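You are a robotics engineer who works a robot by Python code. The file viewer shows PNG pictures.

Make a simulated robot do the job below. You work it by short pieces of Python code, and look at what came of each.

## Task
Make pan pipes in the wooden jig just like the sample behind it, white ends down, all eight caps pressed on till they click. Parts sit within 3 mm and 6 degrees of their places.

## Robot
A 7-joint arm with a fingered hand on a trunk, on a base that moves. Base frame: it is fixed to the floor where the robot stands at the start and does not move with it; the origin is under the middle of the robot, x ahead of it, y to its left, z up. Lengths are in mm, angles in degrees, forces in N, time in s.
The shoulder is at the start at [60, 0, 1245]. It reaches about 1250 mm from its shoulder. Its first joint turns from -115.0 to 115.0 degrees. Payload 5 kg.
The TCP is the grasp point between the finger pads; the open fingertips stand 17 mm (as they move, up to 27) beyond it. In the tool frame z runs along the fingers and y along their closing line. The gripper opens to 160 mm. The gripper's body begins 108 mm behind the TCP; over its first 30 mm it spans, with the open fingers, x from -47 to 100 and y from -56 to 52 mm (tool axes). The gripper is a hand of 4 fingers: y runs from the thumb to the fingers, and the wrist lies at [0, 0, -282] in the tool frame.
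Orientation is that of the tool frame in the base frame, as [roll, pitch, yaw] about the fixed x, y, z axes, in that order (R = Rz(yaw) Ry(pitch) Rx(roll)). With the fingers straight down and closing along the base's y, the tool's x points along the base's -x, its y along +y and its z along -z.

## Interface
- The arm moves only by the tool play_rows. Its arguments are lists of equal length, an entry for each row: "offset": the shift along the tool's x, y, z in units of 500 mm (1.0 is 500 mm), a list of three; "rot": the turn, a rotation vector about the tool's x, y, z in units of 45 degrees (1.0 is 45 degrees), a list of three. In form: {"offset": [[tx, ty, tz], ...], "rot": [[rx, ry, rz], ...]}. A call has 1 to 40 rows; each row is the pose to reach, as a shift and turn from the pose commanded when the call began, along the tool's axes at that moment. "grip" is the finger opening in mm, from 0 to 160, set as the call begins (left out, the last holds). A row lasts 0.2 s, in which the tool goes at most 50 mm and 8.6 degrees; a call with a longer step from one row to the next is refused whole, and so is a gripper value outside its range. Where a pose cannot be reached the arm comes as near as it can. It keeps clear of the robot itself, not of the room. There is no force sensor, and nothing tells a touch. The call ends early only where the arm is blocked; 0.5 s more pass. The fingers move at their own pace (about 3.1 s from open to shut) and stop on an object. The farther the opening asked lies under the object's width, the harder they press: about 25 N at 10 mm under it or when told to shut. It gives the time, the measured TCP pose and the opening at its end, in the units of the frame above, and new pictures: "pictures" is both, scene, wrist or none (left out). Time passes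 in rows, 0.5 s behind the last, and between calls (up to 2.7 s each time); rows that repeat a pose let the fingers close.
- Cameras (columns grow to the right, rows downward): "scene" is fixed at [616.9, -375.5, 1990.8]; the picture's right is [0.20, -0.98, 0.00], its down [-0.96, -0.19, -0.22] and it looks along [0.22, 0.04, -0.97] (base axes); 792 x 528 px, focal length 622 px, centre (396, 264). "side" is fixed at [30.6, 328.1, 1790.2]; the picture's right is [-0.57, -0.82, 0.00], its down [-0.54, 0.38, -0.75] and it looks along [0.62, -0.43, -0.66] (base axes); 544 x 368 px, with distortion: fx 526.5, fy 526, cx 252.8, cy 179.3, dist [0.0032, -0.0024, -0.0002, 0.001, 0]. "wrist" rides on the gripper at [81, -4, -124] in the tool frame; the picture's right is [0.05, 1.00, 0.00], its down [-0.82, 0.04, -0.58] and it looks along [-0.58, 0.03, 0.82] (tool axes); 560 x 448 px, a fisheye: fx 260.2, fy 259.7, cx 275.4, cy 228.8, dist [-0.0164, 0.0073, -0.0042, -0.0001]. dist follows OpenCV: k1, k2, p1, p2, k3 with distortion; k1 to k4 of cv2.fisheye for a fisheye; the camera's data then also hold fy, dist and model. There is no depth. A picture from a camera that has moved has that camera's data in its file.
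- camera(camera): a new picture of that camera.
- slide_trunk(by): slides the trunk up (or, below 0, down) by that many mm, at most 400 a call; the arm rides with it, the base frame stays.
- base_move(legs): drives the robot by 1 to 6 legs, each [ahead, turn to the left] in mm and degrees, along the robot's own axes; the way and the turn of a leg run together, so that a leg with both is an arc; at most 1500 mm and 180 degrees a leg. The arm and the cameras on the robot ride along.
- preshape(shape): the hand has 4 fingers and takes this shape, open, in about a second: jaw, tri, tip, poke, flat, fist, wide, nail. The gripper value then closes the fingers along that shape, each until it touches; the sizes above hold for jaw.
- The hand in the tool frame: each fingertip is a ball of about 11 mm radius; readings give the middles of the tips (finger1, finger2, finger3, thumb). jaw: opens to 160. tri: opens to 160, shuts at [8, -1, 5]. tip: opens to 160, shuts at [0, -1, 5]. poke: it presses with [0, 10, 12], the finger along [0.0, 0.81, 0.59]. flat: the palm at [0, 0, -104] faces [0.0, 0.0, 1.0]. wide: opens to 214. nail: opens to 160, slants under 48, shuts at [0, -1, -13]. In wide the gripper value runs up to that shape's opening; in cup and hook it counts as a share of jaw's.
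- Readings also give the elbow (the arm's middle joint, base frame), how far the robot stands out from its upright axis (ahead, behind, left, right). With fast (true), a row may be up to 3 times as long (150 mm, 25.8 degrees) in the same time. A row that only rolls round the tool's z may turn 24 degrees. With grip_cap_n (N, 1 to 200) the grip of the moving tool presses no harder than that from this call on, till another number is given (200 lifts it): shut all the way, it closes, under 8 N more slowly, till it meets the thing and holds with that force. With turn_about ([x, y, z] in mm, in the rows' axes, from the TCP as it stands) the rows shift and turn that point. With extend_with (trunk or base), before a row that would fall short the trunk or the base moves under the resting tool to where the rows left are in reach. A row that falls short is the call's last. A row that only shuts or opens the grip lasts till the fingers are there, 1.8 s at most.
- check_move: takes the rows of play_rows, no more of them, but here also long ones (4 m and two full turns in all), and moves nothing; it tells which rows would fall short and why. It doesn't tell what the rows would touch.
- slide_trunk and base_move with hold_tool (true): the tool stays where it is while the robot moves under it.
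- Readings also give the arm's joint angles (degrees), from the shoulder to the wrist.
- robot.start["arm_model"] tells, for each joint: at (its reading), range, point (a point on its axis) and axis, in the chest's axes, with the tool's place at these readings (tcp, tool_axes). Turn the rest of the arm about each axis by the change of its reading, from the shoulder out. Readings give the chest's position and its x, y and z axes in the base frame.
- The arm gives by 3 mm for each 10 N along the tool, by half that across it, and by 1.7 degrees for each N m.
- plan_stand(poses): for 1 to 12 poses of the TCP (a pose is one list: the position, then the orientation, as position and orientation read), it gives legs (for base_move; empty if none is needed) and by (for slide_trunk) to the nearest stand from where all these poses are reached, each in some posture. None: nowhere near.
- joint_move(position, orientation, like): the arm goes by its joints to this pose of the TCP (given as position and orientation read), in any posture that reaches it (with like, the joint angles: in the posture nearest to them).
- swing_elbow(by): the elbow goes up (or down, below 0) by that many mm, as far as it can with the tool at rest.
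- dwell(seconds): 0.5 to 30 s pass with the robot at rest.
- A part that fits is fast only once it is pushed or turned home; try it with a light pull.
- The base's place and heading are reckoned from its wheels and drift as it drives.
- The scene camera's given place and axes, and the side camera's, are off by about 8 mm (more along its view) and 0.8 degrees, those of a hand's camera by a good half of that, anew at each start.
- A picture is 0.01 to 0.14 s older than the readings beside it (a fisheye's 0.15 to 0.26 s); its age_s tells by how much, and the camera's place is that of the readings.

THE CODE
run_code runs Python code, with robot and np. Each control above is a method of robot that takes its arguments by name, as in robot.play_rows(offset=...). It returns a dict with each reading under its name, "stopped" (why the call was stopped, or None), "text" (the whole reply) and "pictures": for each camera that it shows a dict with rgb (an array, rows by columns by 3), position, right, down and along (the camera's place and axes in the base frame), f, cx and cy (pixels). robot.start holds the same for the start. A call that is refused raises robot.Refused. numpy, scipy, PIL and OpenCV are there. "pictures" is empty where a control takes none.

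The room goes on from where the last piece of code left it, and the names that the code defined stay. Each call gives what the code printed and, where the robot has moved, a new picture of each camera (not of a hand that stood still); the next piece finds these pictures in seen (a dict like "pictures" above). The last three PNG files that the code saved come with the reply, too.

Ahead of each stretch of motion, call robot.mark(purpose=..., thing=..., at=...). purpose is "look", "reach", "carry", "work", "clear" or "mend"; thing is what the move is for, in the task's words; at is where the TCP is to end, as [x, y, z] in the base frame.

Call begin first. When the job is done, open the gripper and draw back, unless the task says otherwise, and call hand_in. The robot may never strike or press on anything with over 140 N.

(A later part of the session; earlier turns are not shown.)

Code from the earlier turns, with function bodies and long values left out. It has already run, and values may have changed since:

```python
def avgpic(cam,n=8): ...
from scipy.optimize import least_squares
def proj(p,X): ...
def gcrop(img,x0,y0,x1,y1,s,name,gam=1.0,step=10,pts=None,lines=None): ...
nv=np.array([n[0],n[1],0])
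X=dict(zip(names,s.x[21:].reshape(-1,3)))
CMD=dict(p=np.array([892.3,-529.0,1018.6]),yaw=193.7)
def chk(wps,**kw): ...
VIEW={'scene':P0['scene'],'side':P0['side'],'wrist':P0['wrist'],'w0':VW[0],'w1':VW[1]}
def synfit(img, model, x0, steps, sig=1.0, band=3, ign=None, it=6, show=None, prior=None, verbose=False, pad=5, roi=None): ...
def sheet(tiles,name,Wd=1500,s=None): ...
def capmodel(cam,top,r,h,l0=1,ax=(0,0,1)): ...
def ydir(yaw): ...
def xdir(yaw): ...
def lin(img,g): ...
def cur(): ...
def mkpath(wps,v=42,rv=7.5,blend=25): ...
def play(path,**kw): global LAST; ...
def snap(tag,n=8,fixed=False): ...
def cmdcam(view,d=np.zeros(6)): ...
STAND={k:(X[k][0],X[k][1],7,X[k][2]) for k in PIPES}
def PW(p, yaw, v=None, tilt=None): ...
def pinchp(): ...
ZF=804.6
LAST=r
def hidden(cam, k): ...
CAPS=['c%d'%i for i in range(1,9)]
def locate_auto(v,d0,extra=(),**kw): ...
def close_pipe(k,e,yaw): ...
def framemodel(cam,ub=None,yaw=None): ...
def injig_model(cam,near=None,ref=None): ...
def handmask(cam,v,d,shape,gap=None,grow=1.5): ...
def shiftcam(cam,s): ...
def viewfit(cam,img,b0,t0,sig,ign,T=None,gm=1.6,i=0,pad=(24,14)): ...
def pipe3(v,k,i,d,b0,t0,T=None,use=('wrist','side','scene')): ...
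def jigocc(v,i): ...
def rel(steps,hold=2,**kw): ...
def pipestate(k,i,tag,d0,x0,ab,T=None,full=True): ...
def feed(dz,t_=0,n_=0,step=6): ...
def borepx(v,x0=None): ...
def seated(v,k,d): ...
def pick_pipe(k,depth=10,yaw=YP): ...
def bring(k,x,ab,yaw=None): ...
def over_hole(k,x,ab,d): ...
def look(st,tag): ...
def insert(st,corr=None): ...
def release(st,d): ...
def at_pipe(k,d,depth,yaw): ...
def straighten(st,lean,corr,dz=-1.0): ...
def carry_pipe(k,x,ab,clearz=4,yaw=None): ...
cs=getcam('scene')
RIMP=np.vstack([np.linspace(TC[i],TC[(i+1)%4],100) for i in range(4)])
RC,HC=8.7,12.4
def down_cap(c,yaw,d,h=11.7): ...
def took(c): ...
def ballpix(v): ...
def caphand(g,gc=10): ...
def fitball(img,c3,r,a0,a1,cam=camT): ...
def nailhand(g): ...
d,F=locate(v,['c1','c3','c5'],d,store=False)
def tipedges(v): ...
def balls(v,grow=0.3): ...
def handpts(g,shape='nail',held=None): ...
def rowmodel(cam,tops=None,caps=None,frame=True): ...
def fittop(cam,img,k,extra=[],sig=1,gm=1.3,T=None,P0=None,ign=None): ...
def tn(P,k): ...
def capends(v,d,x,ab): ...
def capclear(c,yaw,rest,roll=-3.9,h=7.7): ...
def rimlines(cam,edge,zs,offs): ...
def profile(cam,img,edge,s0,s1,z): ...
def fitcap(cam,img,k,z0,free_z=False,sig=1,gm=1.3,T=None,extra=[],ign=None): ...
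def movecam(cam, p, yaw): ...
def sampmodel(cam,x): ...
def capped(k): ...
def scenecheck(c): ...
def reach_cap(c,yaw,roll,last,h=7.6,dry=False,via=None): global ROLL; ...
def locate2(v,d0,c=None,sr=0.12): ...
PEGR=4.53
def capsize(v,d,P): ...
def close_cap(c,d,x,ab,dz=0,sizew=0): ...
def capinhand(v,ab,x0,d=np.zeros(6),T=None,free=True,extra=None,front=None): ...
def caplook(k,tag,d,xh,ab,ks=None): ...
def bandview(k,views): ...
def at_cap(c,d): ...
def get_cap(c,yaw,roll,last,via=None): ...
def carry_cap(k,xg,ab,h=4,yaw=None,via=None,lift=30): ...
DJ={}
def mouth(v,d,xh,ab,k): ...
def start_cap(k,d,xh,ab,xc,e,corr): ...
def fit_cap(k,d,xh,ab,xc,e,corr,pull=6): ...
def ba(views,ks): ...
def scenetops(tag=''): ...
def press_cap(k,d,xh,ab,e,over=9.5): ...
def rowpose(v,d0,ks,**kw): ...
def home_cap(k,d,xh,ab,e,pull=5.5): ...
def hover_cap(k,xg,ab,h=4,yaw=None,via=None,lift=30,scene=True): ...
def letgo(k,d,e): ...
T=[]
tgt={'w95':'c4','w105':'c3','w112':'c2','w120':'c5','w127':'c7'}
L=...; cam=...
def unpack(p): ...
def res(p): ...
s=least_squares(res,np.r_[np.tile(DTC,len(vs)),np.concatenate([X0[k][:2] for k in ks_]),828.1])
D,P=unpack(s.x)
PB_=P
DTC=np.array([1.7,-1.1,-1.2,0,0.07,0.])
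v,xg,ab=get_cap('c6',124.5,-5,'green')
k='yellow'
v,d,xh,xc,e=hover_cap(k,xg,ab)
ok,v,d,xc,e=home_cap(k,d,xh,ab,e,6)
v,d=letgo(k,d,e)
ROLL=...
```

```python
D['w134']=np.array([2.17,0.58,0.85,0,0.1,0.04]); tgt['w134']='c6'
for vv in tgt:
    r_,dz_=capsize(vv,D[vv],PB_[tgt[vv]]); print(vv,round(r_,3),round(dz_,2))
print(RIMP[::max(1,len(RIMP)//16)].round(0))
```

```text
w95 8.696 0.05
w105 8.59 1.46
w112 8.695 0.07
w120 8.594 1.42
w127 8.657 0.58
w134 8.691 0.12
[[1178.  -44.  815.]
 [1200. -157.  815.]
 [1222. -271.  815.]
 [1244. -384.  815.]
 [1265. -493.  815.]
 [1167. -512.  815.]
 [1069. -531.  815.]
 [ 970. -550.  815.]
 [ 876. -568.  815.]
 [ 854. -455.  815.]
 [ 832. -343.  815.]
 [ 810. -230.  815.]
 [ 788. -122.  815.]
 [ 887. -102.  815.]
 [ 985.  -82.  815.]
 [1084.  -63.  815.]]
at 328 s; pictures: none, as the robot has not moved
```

```python
for vv,dd in list(D.items())+[(n,DJ[n]) for n in ['w98','w99','w100','w104','w107','w108','w111','w115','w119','w122','w126','w129','w133','w136','w140']]:
    V_=VIEW[vv]; rp=np.array(V_['r']['position'])-V_['cmd'][0]; cam0=cmdcam(vv,np.zeros(6)); cp=np.array(V_['position'])-cam0['position']
    print(vv,V_['tag'][:18].ljust(18),'d',np.round(dd[:3],1),'read',rp.round(1),'camread',cp.round(1),'chest',np.round(V_['r'].get('chest_position',[0,0,0]),1))
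print(LAST.keys())
```

```text
w95 at c4              d [ 1.  -0.7 -0.7] read [-0.3  2.9  1.4] camread [-2.   3.5 -0.6] chest [0 0 0]
w105 at c3              d [ 1.  -1.3 -1.8] read [0.  1.7 0.2] camread [-1.8  2.8 -0.6] chest [0 0 0]
w112 at c2              d [ 2.1 -1.1 -1. ] read [ 1.   2.2 -0.3] camread [-1.5  3.1 -0.3] chest [0 0 0]
w120 at c5              d [ 1.1 -1.1 -1.2] read [-0.1  3.2  0.6] camread [-1.9  3.9 -0.6] chest [0 0 0]
w127 at c7              d [ 2.9 -1.4 -1.6] read [ 0.5  3.7 -1.4] camread [-1.8  3.9 -1.2] chest [0 0 0]
w134 at c6              d [2.2 0.6 0.8] read [1.4 2.  2.1] camread [-0.6  1.4 -0.6] chest [0 0 0]
w98 cap over pink      d [ 1.2 -0.3  0.1] read [0.5 2.6 1. ] camread [-1.2  2.8 -1.8] chest [0 0 0]
w99 cap at pink        d [ 1.1 -1.1  0.3] read [0.5 1.8 0.7] camread [-0.3  1.6 -0.2] chest [0 0 0]
w100 pink cap started   d [ 0.3 -0.2  0.8] read [ 0.1  1.7 -0.3] camread [-1.5  3.  -0.6] chest [0 0 0]
w104 pink cap released  d [ 0.4 -1.2  0.9] read [-0.3  3.3  1.1] camread [-2.   2.5  0.2] chest [0 0 0]
w107 purple cap hover   d [ 1.8 -0.9  0. ] read [-0.2  2.4  0.2] camread [-1.9  2.5 -0.7] chest [0 0 0]
w108 purple cap started d [ 1.1 -0.9  0.9] read [-0.6  1.1  1.4] camread [-2.9  1.5 -0.3] chest [0 0 0]
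w111 purple cap release d [ 1.5 -0.5  0.8] read [ 0.1  2.9 -0.4] camread [-1.6  1.6 -0.1] chest [0 0 0]
w115 blue cap hover     d [ 1.6 -0.8  0.2] read [-0.5  1.6  0.9] camread [-2.   2.8 -0.4] chest [0 0 0]
w119 blue cap released  d [ 1.4 -0.1  0.9] read [1.4 1.7 0.7] camread [-0.6  2.2 -0.8] chest [0 0 0]
w122 teal cap hover     d [ 0.9 -0.8 -0. ] read [-0.2  2.9  1.1] camread [ 0.2  4.8 -0.8] chest [0 0 0]
w126 teal cap released  d [ 1.1 -1.1  0.6] read [ 0.6  1.7 -0.2] camread [-1.8  2.4 -1.4] chest [0 0 0]
w129 green cap hover    d [ 1.  -0.6  0.9] read [-0.8  2.8  0.1] camread [-2.7  1.8 -1.9] chest [0 0 0]
w133 green cap released d [ 1.9 -0.4  0.3] read [ 0.1  2.4 -0.7] camread [-2.   3.3 -1.2] chest [0 0 0]
w136 yellow cap hover   d [ 0.3 -1.3  0.4] read [-0.7  0.9  1.9] camread [-2.6  2.1 -0.1] chest [0 0 0]
w140 yellow cap release d [ 0.8 -0.2  0.6] read [0.  3.4 1. ] camread [-2.   4.2 -0.1] chest [0 0 0]
dict_keys(['stopped', 'text', 'time_s', 'position', 'orientation', 'finger_gap', 'shape', 'fingertips', 'joint angles', 'elbow', "joints allow a turn about the tool's z of", 'trunk travel left (down, up)', 'robot x, y, heading', 'stands out', 'chest position', 'chest axes', 'pictures', 'err'])
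at 328 s; pictures: none, as the robot has not moved
```

```python
for yaw in (64,66,68,70,72,74): print(yaw,capclear('c8',yaw,CAPS,-5))
P,_=None,None
img=avgpic('scene',8)['rgb']
for c in ('c1','c8'):
    x,sd,rms=synfit(lin(img,1.6),lambda x:capmodel(cs,[x[0],x[1],817.],RC,HC),X[c][:2],[.6,.6],band=2,sig=.45,it=14); print(c,'scene fit minus X',(x-X[c][:2]).round(2),sd.round(2))
ref=VIEW['w104']['scene']
for c in ('c2','c3','c5','c6','c7'):
    x,sd,rms=synfit(lin(ref,1.6),lambda x:capmodel(cs,[x[0],x[1],817.],RC,HC),PB_[c][:2],[.6,.6],band=2,sig=.45,it=14); print(c,PB_[c][:2].round(0),'scene fit minus X',(x-PB_[c][:2]).round(2),sd.round(2))
DTC=np.array([1.7,-0.8,-0.9,0,0.07,0.])
wp=reach_cap('c8',69,-5,'yellow',dry=True); print(np.array([w[0] for w in wp]).round(1)); ROLL=-5; chk(wp,blend=16)
```

```text
64 (np.float64(4.087353988097945), 'rim')
66 (np.float64(6.9554068991743705), 'rim')
68 (np.float64(9.669283542724951), 'rim')
70 (np.float64(12.25947274809323), 'wall')
72 (np.float64(10.136735126258827), 'wall')
74 (np.float64(8.153963979501441), 'wall')
c1 scene fit minus X [-0.16  0.  ] [0.16 0.17]
c8 scene fit minus X [0.49 0.13] [0.22 0.22]
c2 [1085. -149.] scene fit minus X [0.13 0.07] [0.15 0.15]
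c3 [1016.  -95.] scene fit minus X [0.5  0.15] [0.13 0.15]
c5 [ 921. -126.] scene fit minus X [0.37 0.18] [0.14 0.15]
c6 [ 922. -203.] scene fit minus X [0.18 0.08] [0.11 0.14]
c7 [ 903. -178.] scene fit minus X [0.41 0.01] [0.12 0.13]
c8 unchanged in scene picture 0.999
clearance {'Jorange': 8, 'Jgreen': 10, 'Jred': 22, 'wall': 23}
clearance {'Jyellow': 2, 'c8': 5, 'Jorange': 8, 'Jgreen': 10}
[[ 684.2   27.   972.2  113.1    2.    -4.6]
 [ 728.2   -0.1  974.2  108.7    1.6   -4.7]
 [1190.4 -403.5  859.5   69.    -1.8   -4.7]
 [1198.4 -408.5  831.5   69.    -1.8   -4.7]
 [1198.4 -408.5  811.5   69.    -1.8   -4.7]]
every row is in reach
fingertips at the last pose, as now bent (base frame): [[1323.0, -422.0, 837.0], [1218.0, -414.0, 826.0], [1303.0, -479.0, 838.0], [1175.0, -397.0, 824.0]]
at 328 s; pictures: scene, wrist, side
```

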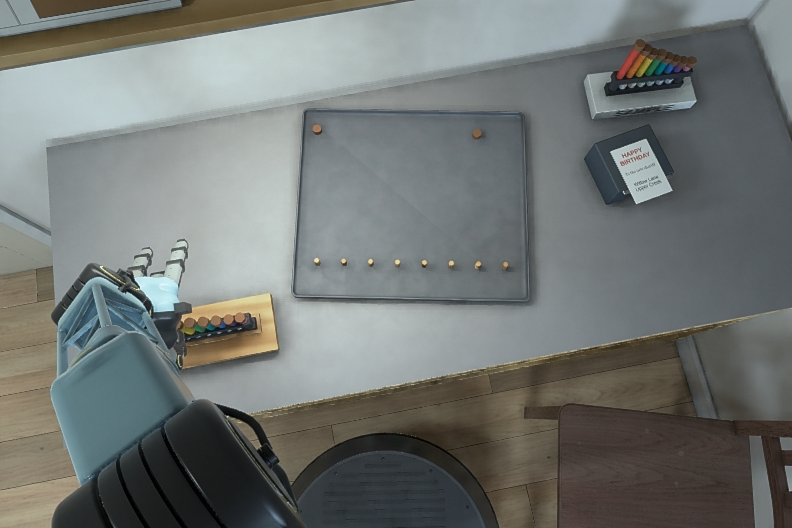

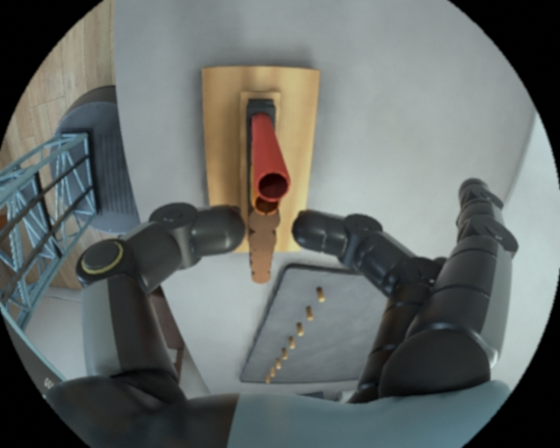

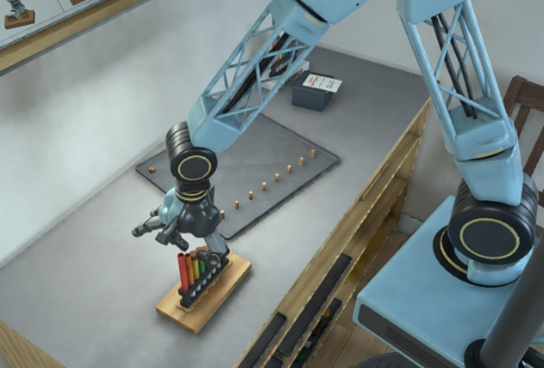

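```python
v,d,x,ab=reach_cap('c8',69,-5,'yellow'); print(LAST['text'])
```

```text
c8 unchanged in scene picture 0.999
clearance {'Jorange': 8, 'Jgreen': 10, 'Jred': 22, 'wall': 23}
clearance {'Jyellow': 2, 'c8': 5, 'Jorange': 8, 'Jgreen': 10}
t 332.5 cmd [1198.4 -408.5  811.5   69.    -1.8   -4.7] err [ 0.2  1.4 -0.7] [ 0.   0.  -0.1] gap 24.0 rows 24 
view w141 at c8 cam-tcp minus cmd [-0.18  2.15 -1.58] rot [ 0.09  0.04 -0.03]
w141 offset [ 1.38 -1.98 -0.77  0.    0.07  0.  ] sdz 1.16 {'c8': [0.0, 0.0]}
cap top [ 1.2  -0.11] bottom [] [0.04 0.03] 2.0
nails over floor 7.73 size says 5.8
time_s: 332.5
position: [1198.6, -407.1, 810.8]
orientation: [175.0, 0.0, 68.9]
finger_gap: 24.0
shape: nail
fingertips: [[30.2, 125.1, -15.1], [-0.1, 22.3, -12.4], [-30.0, 125.0, -14.4], [0.2, -23.8, -14.1]]
joint angles: [19.0, 61.6, 9.1, 66.1, -12.8, 48.6, 27.9]
elbow: [781.0, -423.2, 1337.0]
joints allow a turn about the tool's z of: [180.0, -220.0]
trunk travel left (down, up): [-490.0, 500.0]
robot x, y, heading: [266.9, -405.2, 13.5]
stands out: [1042.0, 310.0, 350.0, 350.0]
chest position: [265.5, -403.1, 1135.6]
chest axes: [[0.9719, 0.2354, -0.0003], [-0.2354, 0.9719, 0.0001], [0.0003, 0.0, 1.0]]
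at 333 s; pictures: scene, wrist, side, a.png, b.png
```

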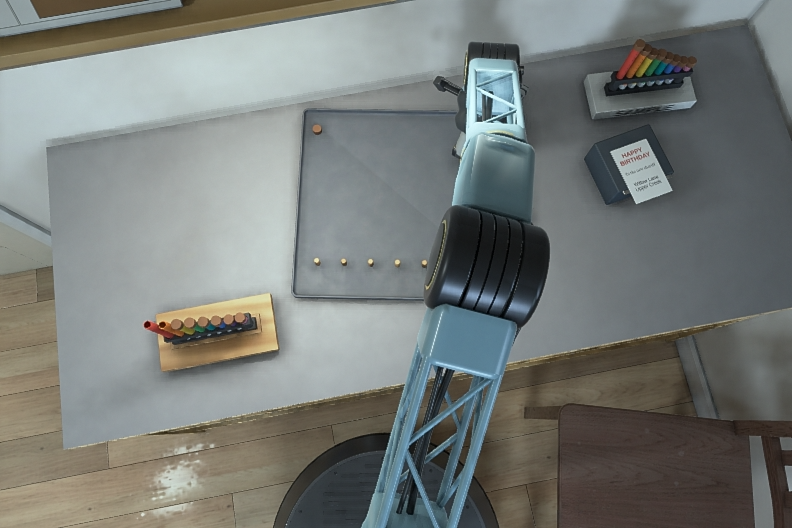

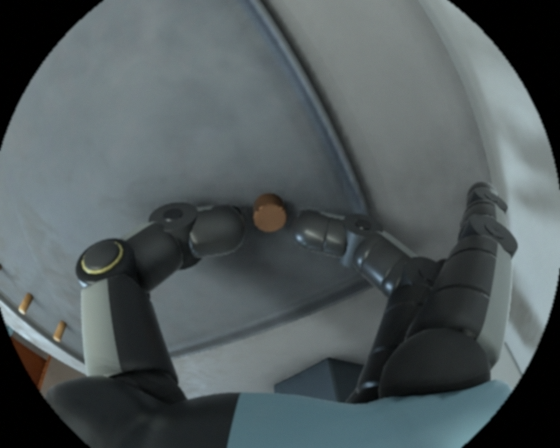

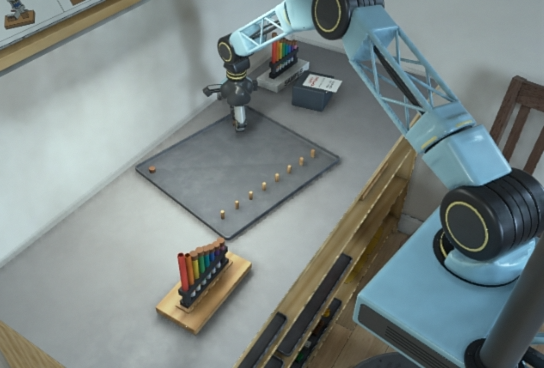

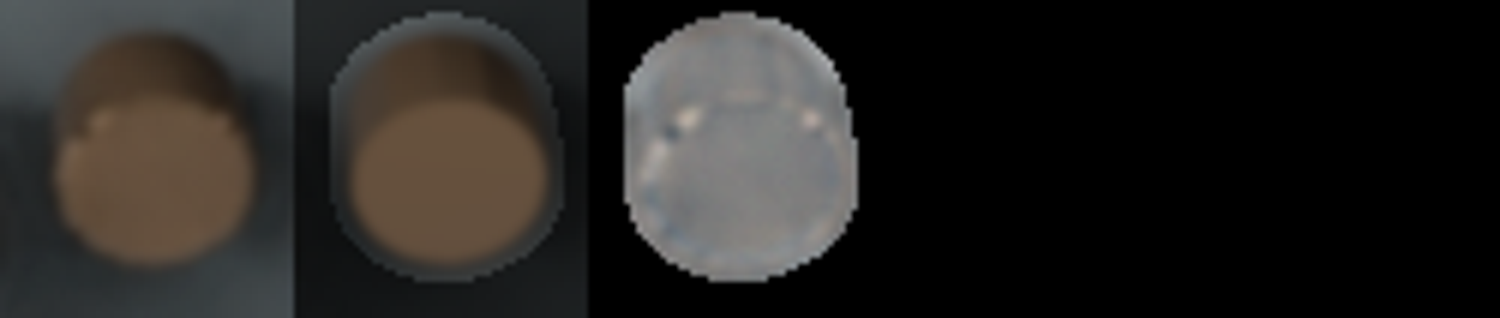

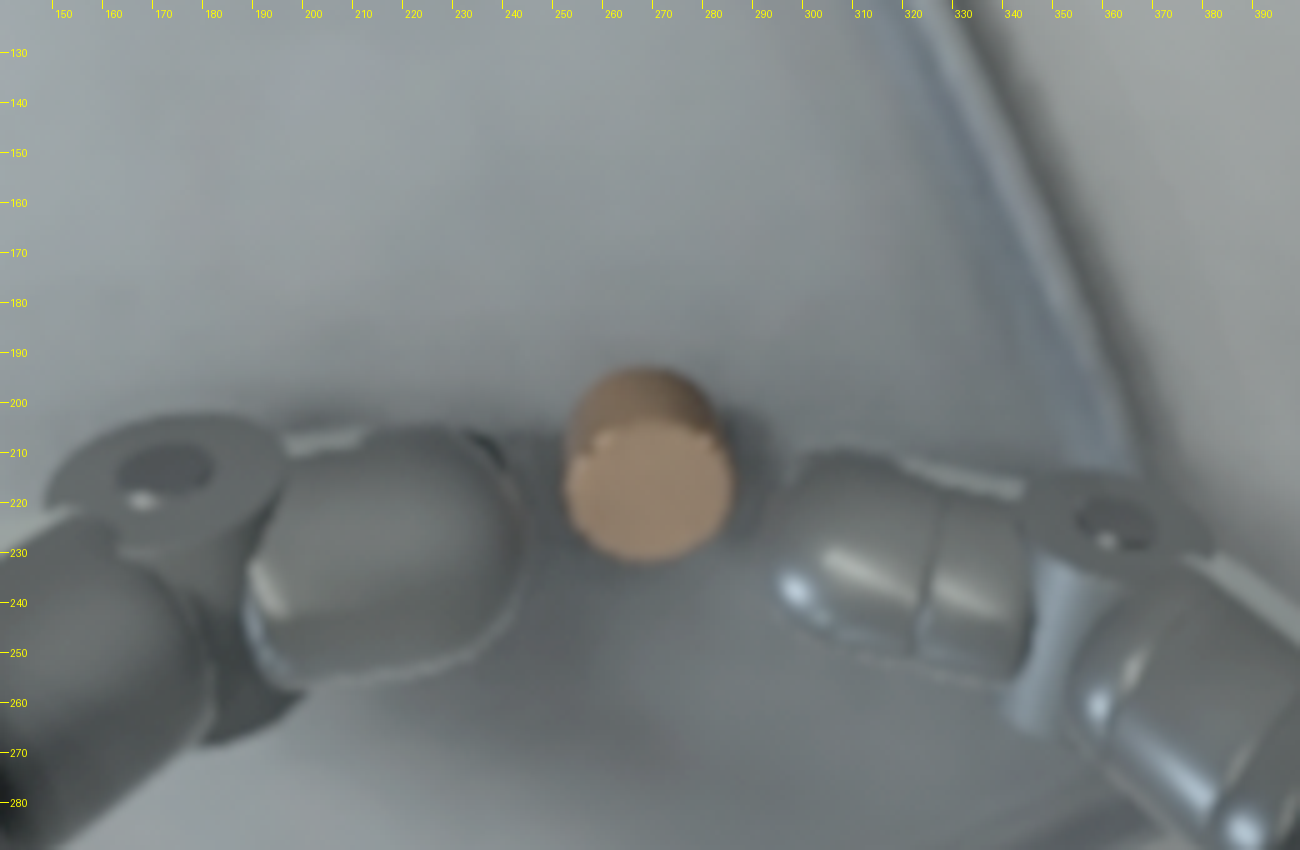

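```python
order=['peg_yellow','peg_blue','peg_red','peg_pink','peg_green','peg_purple','peg_orange','peg_teal']
A=np.c_[np.ones(4),np.arange(4)]; co=np.linalg.lstsq(A,np.array([X[k_][:2] for k_ in order[:4]]),rcond=None)[0]; print(co,np.linalg.norm(co[1]))
ref=VIEW['w104']['scene']; S={}
for j,k_ in enumerate(order):
    P0=np.r_[co[0]+j*co[1],828.2]
    try:
        x_,sd,rms=synfit(lin(ref,1.6),lambda x:capmodel(cs,[x[0],x[1],828.2],PEGR,24.),P0[:2],[.6,.6],band=2,sig=.45,it=14); print(k_,P0.round(1),(x_-P0[:2]).round(2),sd.round(2),np.round(STAND[k_][:2],1)); S[k_]=x_
    except Exception as ex: print(k_,ex)
L=lin(VIEW[v]['rgb'],1.3); cam=cmdcam(v,d); T=[]; F={}
for j in (6,7):
    k_=order[j]; P0=np.r_[co[0]+j*co[1],828.2]
    x_,sd,rms=synfit(L,lambda x:capmodel(cam,[P0[0],P0[1]+x[0],828.2+x[1]],PEGR,23.6),[0,0],[.4,.4],band=2,sig=1,it=20,show=T); print(k_,x_.round(2),sd.round(2),rms)
    F[k_]=(P0,proj(cam,P0+[0,x_[0],x_[1]])[0])
sheet(T,'a.png',s=8)
F['c8']=(X['c8']+[0.2,0,0],proj(cam,X['c8'])[0])
s=least_squares(lambda e:np.r_[np.concatenate([(proj(cmdcam(v,e),P)[0]-uv)/.35 for P,uv in F.values()]),(e-DTC)/[3,3,2,.07,.07,.2]],d); print(s.x.round(2),s.fun.round(1),np.sqrt(np.diag(np.linalg.inv(s.jac.T@s.jac))).round(2))
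```

```text
[[ 864.90315092 -152.81130855]
 [   9.80798428  -51.1886713 ]] 52.119829484865036
peg_yellow [ 864.9 -152.8  828.2] [0.33 0.4 ] [0.13 0.14] [ 864.9 -152.7]
peg_blue [ 874.7 -204.   828.2] [0.5  0.47] [0.18 0.18] [ 874.8 -204.2]
peg_red [ 884.5 -255.2  828.2] [0.6  0.42] [0.14 0.14] [ 884.6 -255.1]
peg_pink [ 894.3 -306.4  828.2] [0.56 0.63] [0.11 0.12] [ 894.3 -306.4]
peg_green [ 904.1 -357.6  828.2] [0.81 0.59] [0.11 0.13] [ 904.1 -357.8]
peg_purple [ 913.9 -408.8  828.2] [0.75 0.81] [0.16 0.17] [ 915.1 -408. ]
peg_orange [ 923.8 -459.9  828.2] [0.7  0.81] [0.21 0.18] [ 925.7 -459. ]
peg_teal [ 933.6 -511.1  828.2] [0.87 0.72] [0.21 0.19] [ 935.4 -510.2]
Traceback (most recent call last):
  File "code152", line 9, in <module>
    L=lin(VIEW[v]['rgb'],1.3); cam=cmdcam(v,d); T=[]; F={}
                                   ~~~~~~^^^^^
  File "code26", line 46, in cmdcam
    def cmdcam(view,d=np.zeros(6)): return wcam(*cmdpose(view,d),EST['g'][12:18])
                                           ~~~~^^^^^^^^^^^^^^^^^^^^^^^^^^^^^^^^^^
  File "code10", line 16, in wcam
    q={k:P0['wrist'][k] for k in('f','cx','cy','fy','dist','model')}
         ~~^^^^^^^^^
IndexError: only integers, slices (`:`), ellipsis (`...`), numpy.newaxis (`None`) and integer or boolean arrays are valid indices
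at 333 s; pictures: none, as the robot has not moved
```

```python
P0=robot.start['pictures']
import types,dis
mine={'A','S','D','P','L','T','F','co','s','order','views','tgt','pegs','res','unpack','OB','vs','sd','ref','img','x','g','p0','wp','X0','cs_','kk','dd','hm','cam','u','peg','r_','h_','ks_','V_','rp','cp','cam0','y0','c','yaw','roll','j','f','vv','yy','xx','i','p','rms'}
def globs(co_):
    o={i.argval for i in dis.get_instructions(co_) if i.opname=='LOAD_GLOBAL'}
    for c_ in co_.co_consts:
        if isinstance(c_,types.CodeType): o|=globs(c_)
    return o
for n_,f_ in list(globals().items()):
    if isinstance(f_,types.FunctionType) and f_.__globals__ is globals():
        h=globs(f_.__code__)&mine
        if h: print(n_,h)
print(cmdcam('w134',np.zeros(6))['f'])
```

```text
res {'unpack', 'OB', 'X0', 'pegs', 'ks_', 'vs'}
add {'OB'}
BA {'OB'}
addcaps {'OB'}
locate {'OB'}
unpack {'pegs', 'ks_', 'vs'}
260.2
at 333 s; pictures: none, as the robot has not moved
```

```python
def farpegs(v,d,js,withcap=None):
    L=lin(VIEW[v]['rgb'],1.3); cam=cmdcam(v,d); T=[]; F={}
    for j in js:
        k_=order[j]; Pp=np.r_[co[0]+j*co[1],828.2]
        x_,sd,rms=synfit(L,lambda x:capmodel(cam,[Pp[0],Pp[1]+x[0],828.2+x[1]],PEGR,23.6),[0,0],[.4,.4],band=2,sig=1,it=20,show=T); print(k_,x_.round(2),sd.round(2),rms)
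        F[k_]=(Pp,proj(cam,Pp+[0,x_[0],x_[1]])[0])
    sheet(T,'a.png',s=8)
    if withcap: F[withcap]=(X[withcap]+[0.2,0,0],proj(cam,X[withcap])[0])
    s=least_squares(lambda e:np.r_[np.concatenate([(proj(cmdcam(v,e),P)[0]-uv)/.35 for P,uv in F.values()]),(e-DTC)/[3,3,2,.07,.07,.2]],d); print(s.x.round(2),s.fun.round(1),np.sqrt(np.diag(np.linalg.inv(s.jac.T@s.jac))).round(2)); return s.x
d2=farpegs(v,d,(6,7),'c8'); print('nails over floor',pinchp()[2]+d2[2]-ZF)
```

```text
peg_orange [0.56 0.31] [0.22 0.15] 5.2129000259181435
peg_teal [-2.88 -7.82] [0.79 0.69] 0.7380876731883688
[ 2.06  0.04  2.53 -0.08  0.11  0.1 ] [ 6.  -4.6 -5.7  6.6 -0.  -0.5  0.1  0.3  1.7 -1.1  0.6  0.5] [0.22 0.41 0.52 0.07 0.07 0.08]
nails over floor 11.026425521669466
at 333 s; pictures: a.png
```

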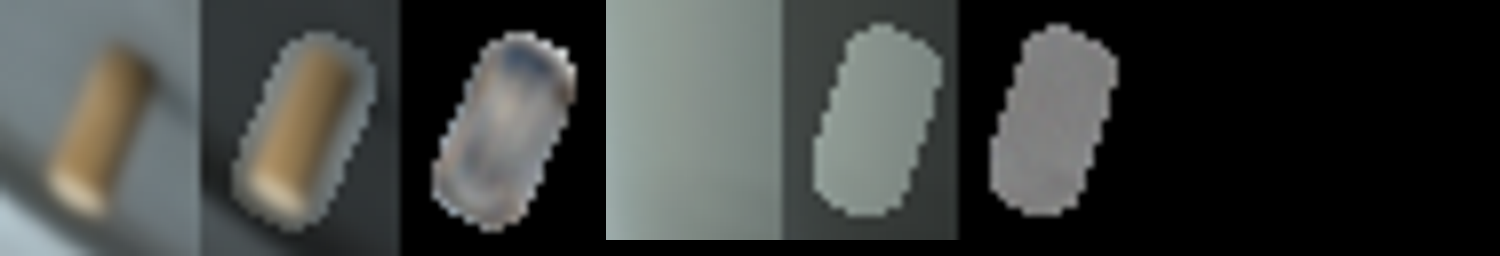

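```python
d2=farpegs(v,d,(5,6),'c8'); print('nails over floor',pinchp()[2]+d2[2]-ZF)
```

```text
peg_purple [0.58 0.09] [0.12 0.09] 4.22522614271313
peg_orange [0.56 0.31] [0.22 0.15] 5.2129000259181435
[ 1.56 -2.08 -0.92  0.    0.07  0.07] [ 0.   0.3  0.1 -0.2 -0.  -0.  -0.  -0.4 -0.   0.   0.   0.4] [0.22 0.38 0.49 0.07 0.07 0.08]
nails over floor 7.58385261975036
at 333 s; pictures: a.png
```

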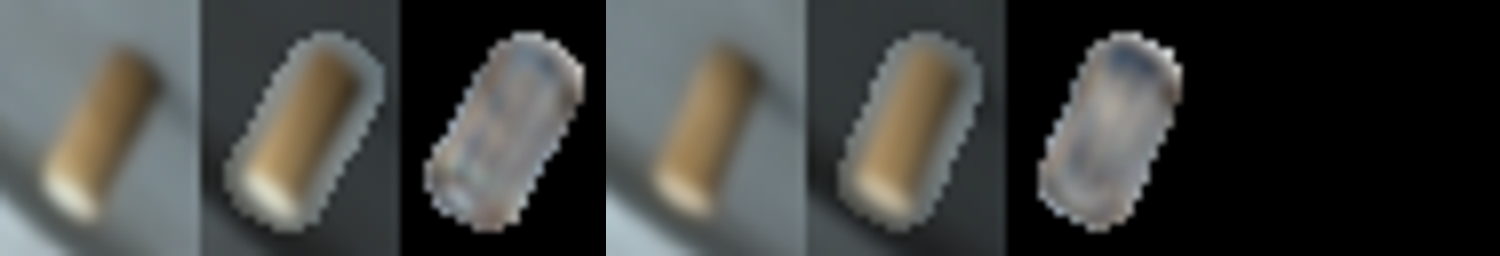

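```python
h0=6.75; zp0=d2[2]; base0=pinchp()[2]+d2[2]-ZF
def close2(c,dx,dy,dz):
    q=cur(); y=CMD['yaw']; q[:3]+=dx*xdir(y)+dy*ydir(y); q[2]+=dz
    r=play(np.array([q,q,q,q]),grip=3,grip_cap_n=5); print(r['fingertips']); assert 7<r['finger_gap']<13.5
    took(c); return snap('grip '+c)
va=v; v=close2('c8',0.8,0.9,0.7)
DT0=DTC.copy()
def relpose(v,va,da,js):
    # pose of view v from the pegs as they were seen in view va
    Ls=[lin(VIEW[w]['rgb'],1.3) for w in (va,v)]; F=[]
    for j in js:
        Pp=np.r_[co[0]+j*co[1],828.2]; o=[]
        for w,L_ in zip((va,v),Ls):
            cam=cmdcam(w,da); x_,sd,rms=synfit(L_,lambda x:capmodel(cam,[Pp[0],Pp[1]+x[0],828.2+x[1]],PEGR,23.6),[0,0],[.4,.4],band=2,sig=1,it=20); o.append(x_)
        print(j,(o[1]-o[0]).round(2)); F.append(o[1]-o[0])
    return -np.mean(F,0)
rr=relpose(v,va,d2,(5,6)); h1=h0+0.7+rr[1]; print('nails over floor',h1); ab=HC-h1; T=[]
xg,b_,t_=capinhand(v,ab,(0,-1.5,0,-1.5),T=T); sheet(T,'a.png',s=6); gcrop(VIEW[v]['rgb'],215,180,325,260,12,'b.png',0.55)
```

```text
t 333.8 cmd [1199.6 -408.1  812.2   69.    -1.8   -4.7] err [-0.9  2.3  0.2] [ 0.   0.  -0.1] gap 10.6 rows 4 
[[30.2, 119.6, -9.6], [0.1, 14.5, -11.1], [-30.4, 118.3, -9.5], [0.2, -20.5, -13.6]]
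view w142 grip c8 cam-tcp minus cmd [0.04 4.07 0.23] rot [ 0.06 -0.06 -0.02]
5 [-0.74 -0.27]
6 [-0.49 -0.23]
nails over floor 7.702133012928905
cap top [ 0.14 -1.36] bottom [ 0.95 -1.9 ] [0.12 0.2  0.19 0.2 ] 3.5
at 334 s; pictures: scene, wrist, side, a.png, b.png
```

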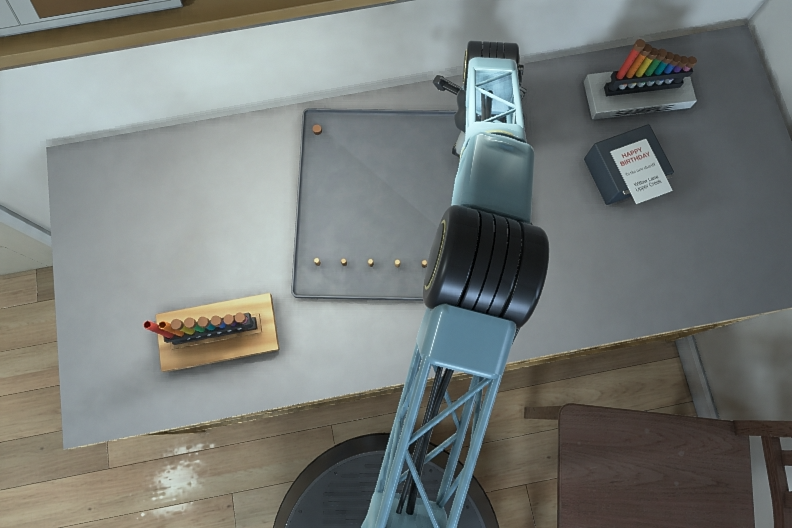

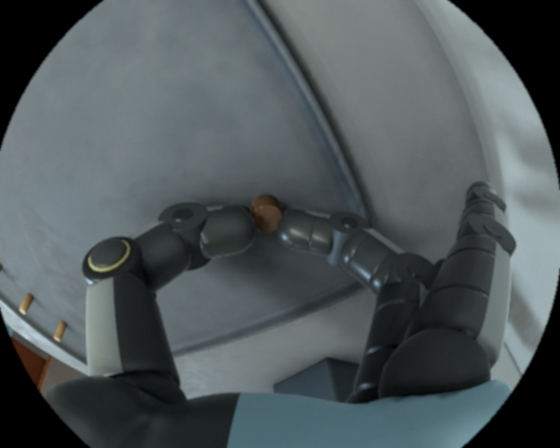

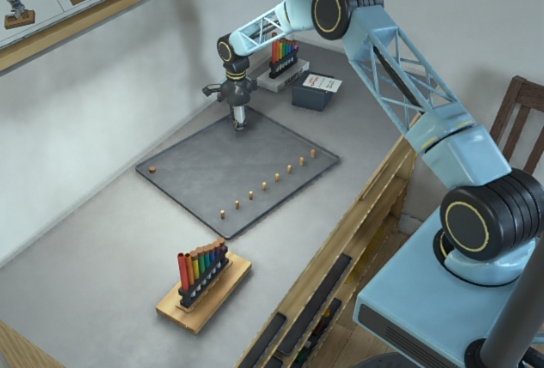

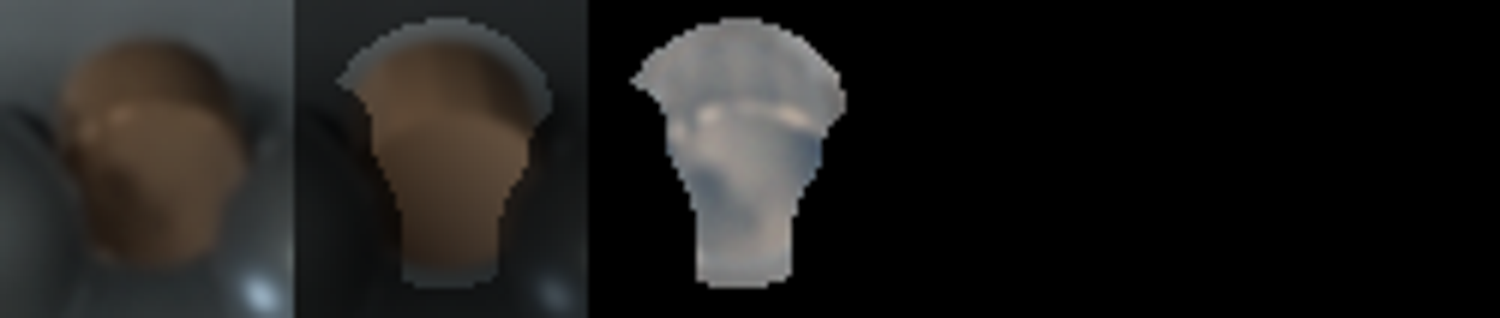

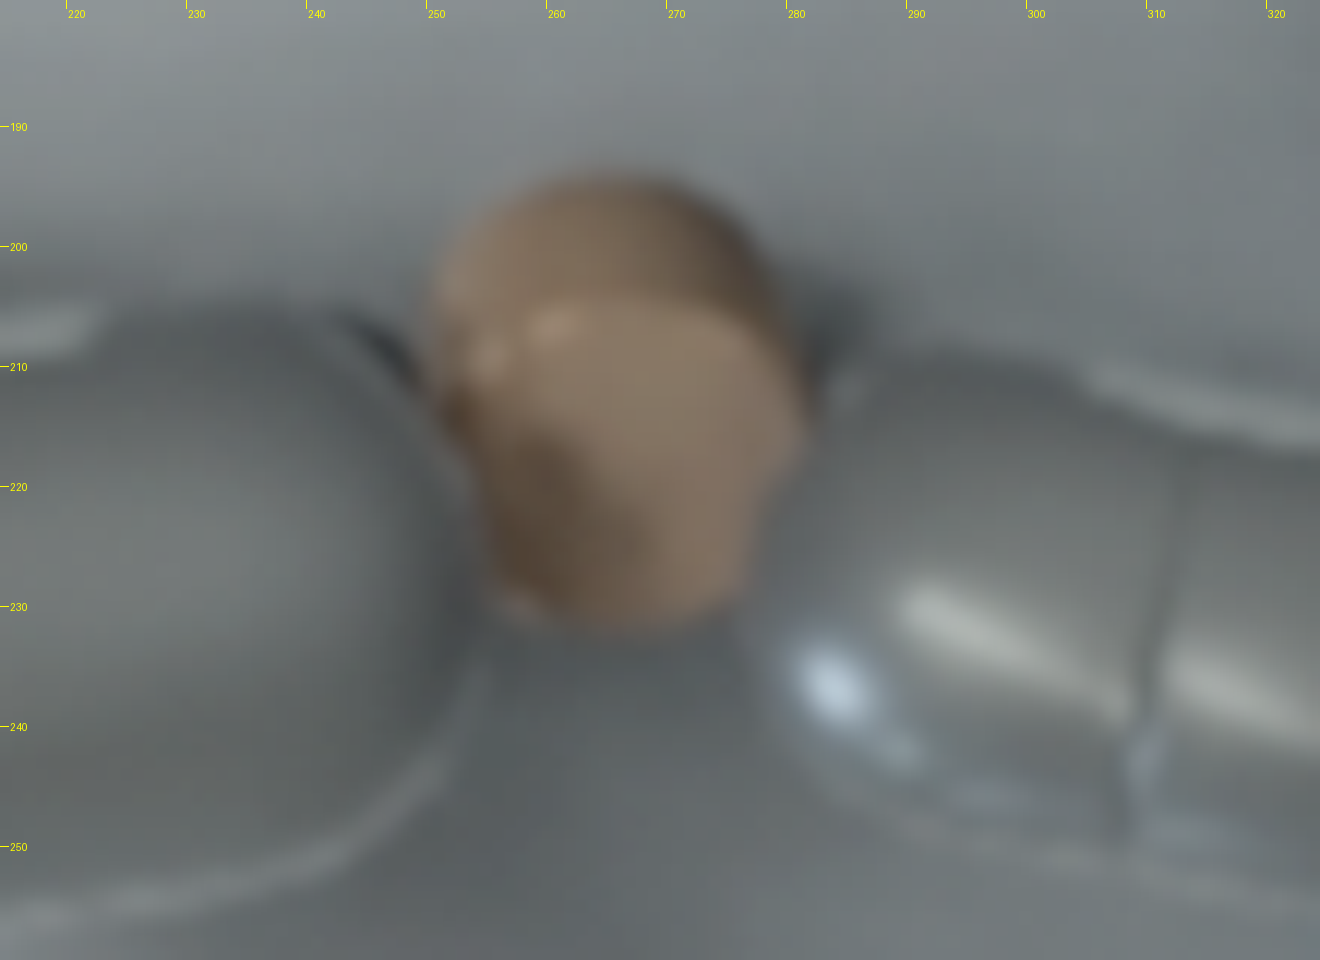

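```python
xg=np.array([0.7,-1.6,0.8,-1.8]); k='orange'
v,d,xh,xc,e=hover_cap(k,xg,ab,h=5)
```

```text
scene {'red': [-1.15, 0.6], 'orange': [-0.16, -0.47], 'yellow': [1.09, -0.75], 'green': [0.33, -0.82], 'teal': [0.67, -0.69], 'blue': [0.57, -0.42], 'purple': [0.15, -0.19], 'pink': [0.55, 0.35]}
BA dz 0.85 scene [-0.05  0.02] chi 0.21
{'red': [-1.31, 0.52], 'orange': [-0.24, -0.42]}
clearance {'wall': 21, 'Jgreen': 34, 'Jteal': 56, 'Jblue': 70}
clearance {'Jred': 3, 'Jyellow': 17, 'wall': 21, 'Jgreen': 34}
t 339.2 cmd [676.   43.1 982.4 113.1   2.   -4.6] err [ 0.5  2.6 -0.1] [ 0.2  0.1 -0.1] gap 9.1 rows 26 
view w143 orange cap hover cam-tcp minus cmd [-0.4   2.87 -1.36] rot [0.14 0.06 0.  ]
pose [ 1.54 -0.28 -0.64  0.01  0.05  0.07] jig [ 1.5   0.32 -1.04] {'red': [-0.0, 0.1]}
MOUTH t,n,z [0.43 0.53 4.17] gap 9.1
cap top [ 1.29 -1.64] bottom [ 1.91 -2.1 ] [0.11 0.11 0.15 0.08] 4.5
BA dz 0.74 scene [0.03 0.03] chi 0.29
{'red': [-1.12, 0.59], 'orange': [-0.07, -0.37]}
MOUTH [0.45 0.54 4.11]
xh [ 0.7  -1.7   0.85 -1.7 ]
at 339 s; pictures: scene, wrist, side, a.png, b.png, c.png
```

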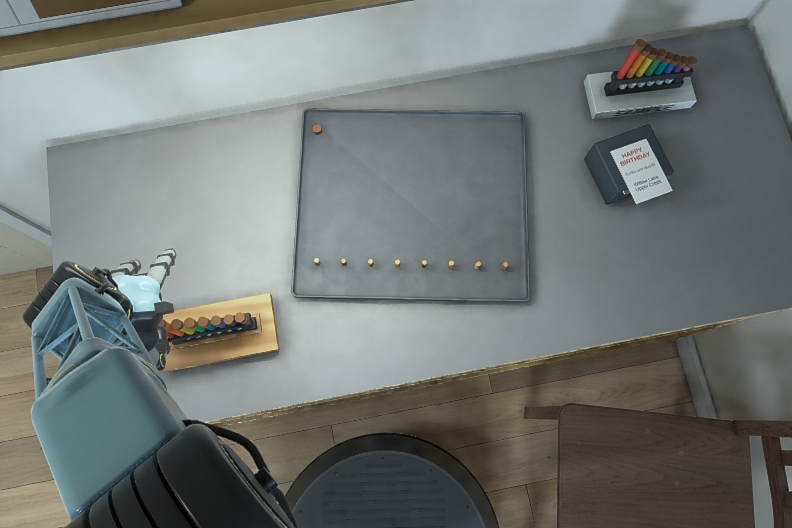

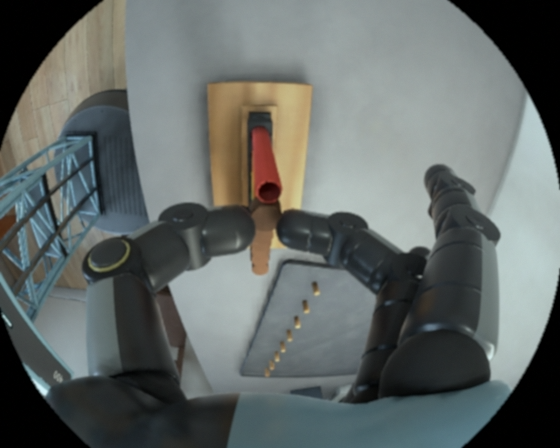

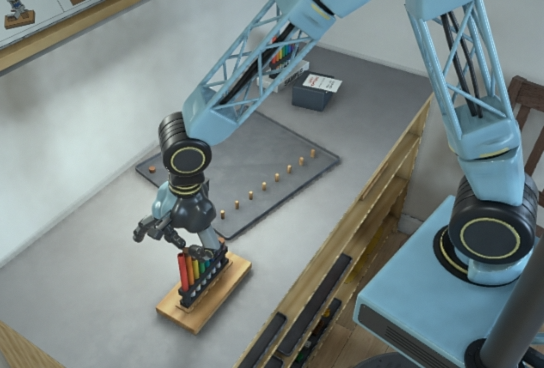

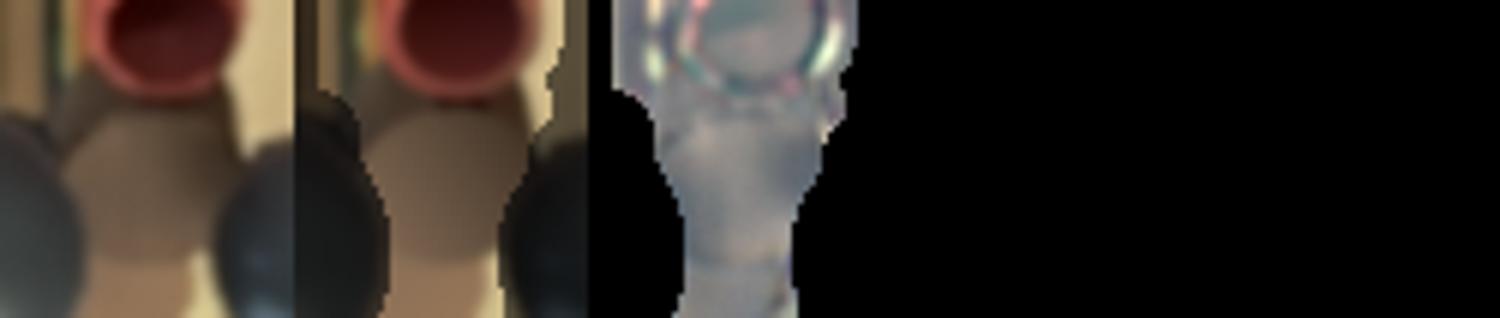

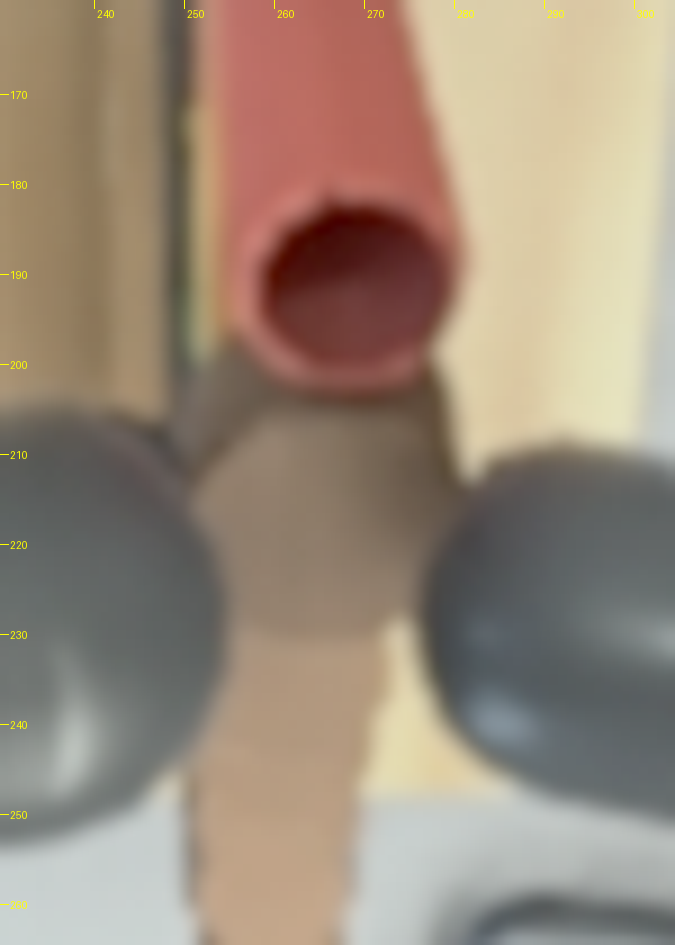

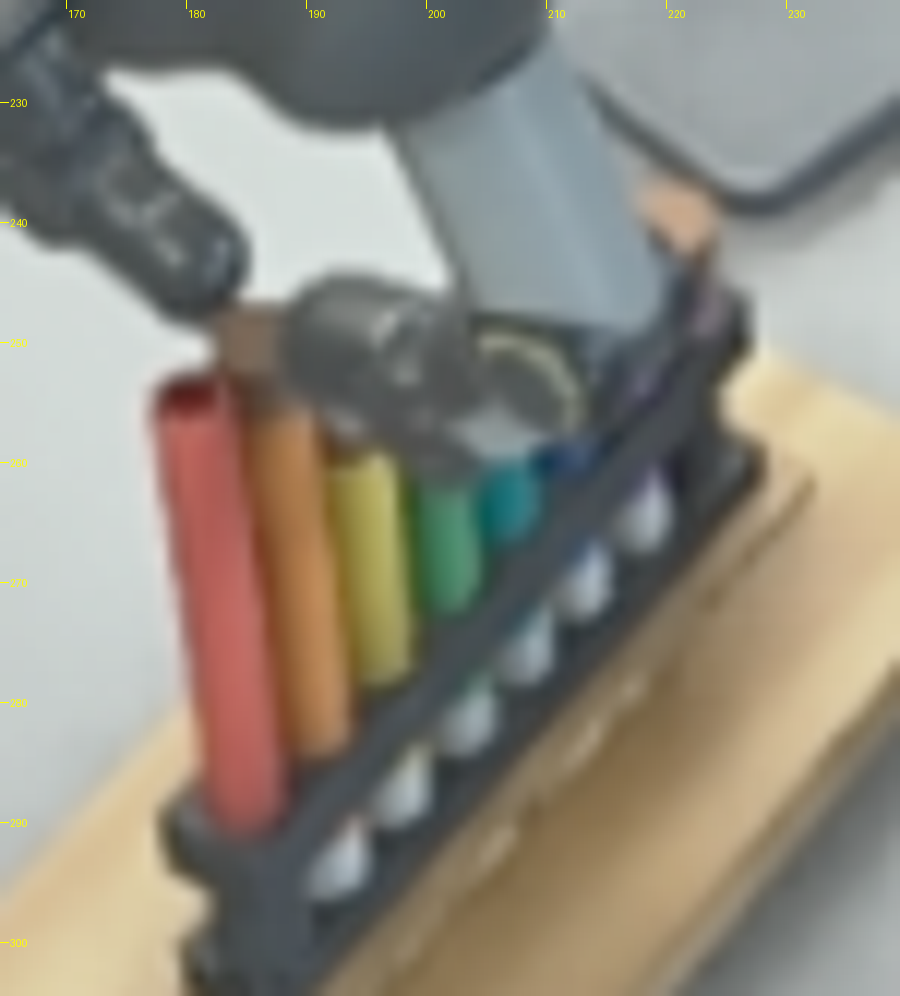

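```python
vh=v
ok,v,d,xc,e=start_cap(k,d,xh,ab,xc,e,(-0.7,-0.4))
def cmpcap(va,vb):
    tl=[(255*(VIEW[w]['rgb'][190:250,235:297]/255.)**0.55).astype(np.uint8) for w in (va,vb)]; tl.append(np.clip(128+4*(tl[1].astype(float)-tl[0]),0,255).astype(np.uint8)); sheet(tl,'a.png',s=8)
cmpcap(vh,v)
```

```text
t 340.7 cmd [675.9  42.3 973.7 113.1   2.   -4.6] err [0.9 2.3 0.9] [ 0.2 -0.  -0.1] gap 8.9 rows 6 
view w144 orange cap started cam-tcp minus cmd [0.28 3.08 0.31] rot [0.11 0.04 0.1 ]
pose [ 0.56 -0.78  0.57  0.02  0.05  0.03] jig [ 0.92 -0.19  0.33] {'red': [-0.1, 0.1]}
MOUTH t,n,z [-0.52 -1.03 -3.23] gap 8.9
cap top [ 0.5 -2.5] bottom [ 2.45 -1.97] [0.2  0.19 0.31 0.14] 5.0
NOT SURE
at 341 s; pictures: scene, wrist, side, b.png, c.png, a.png
```

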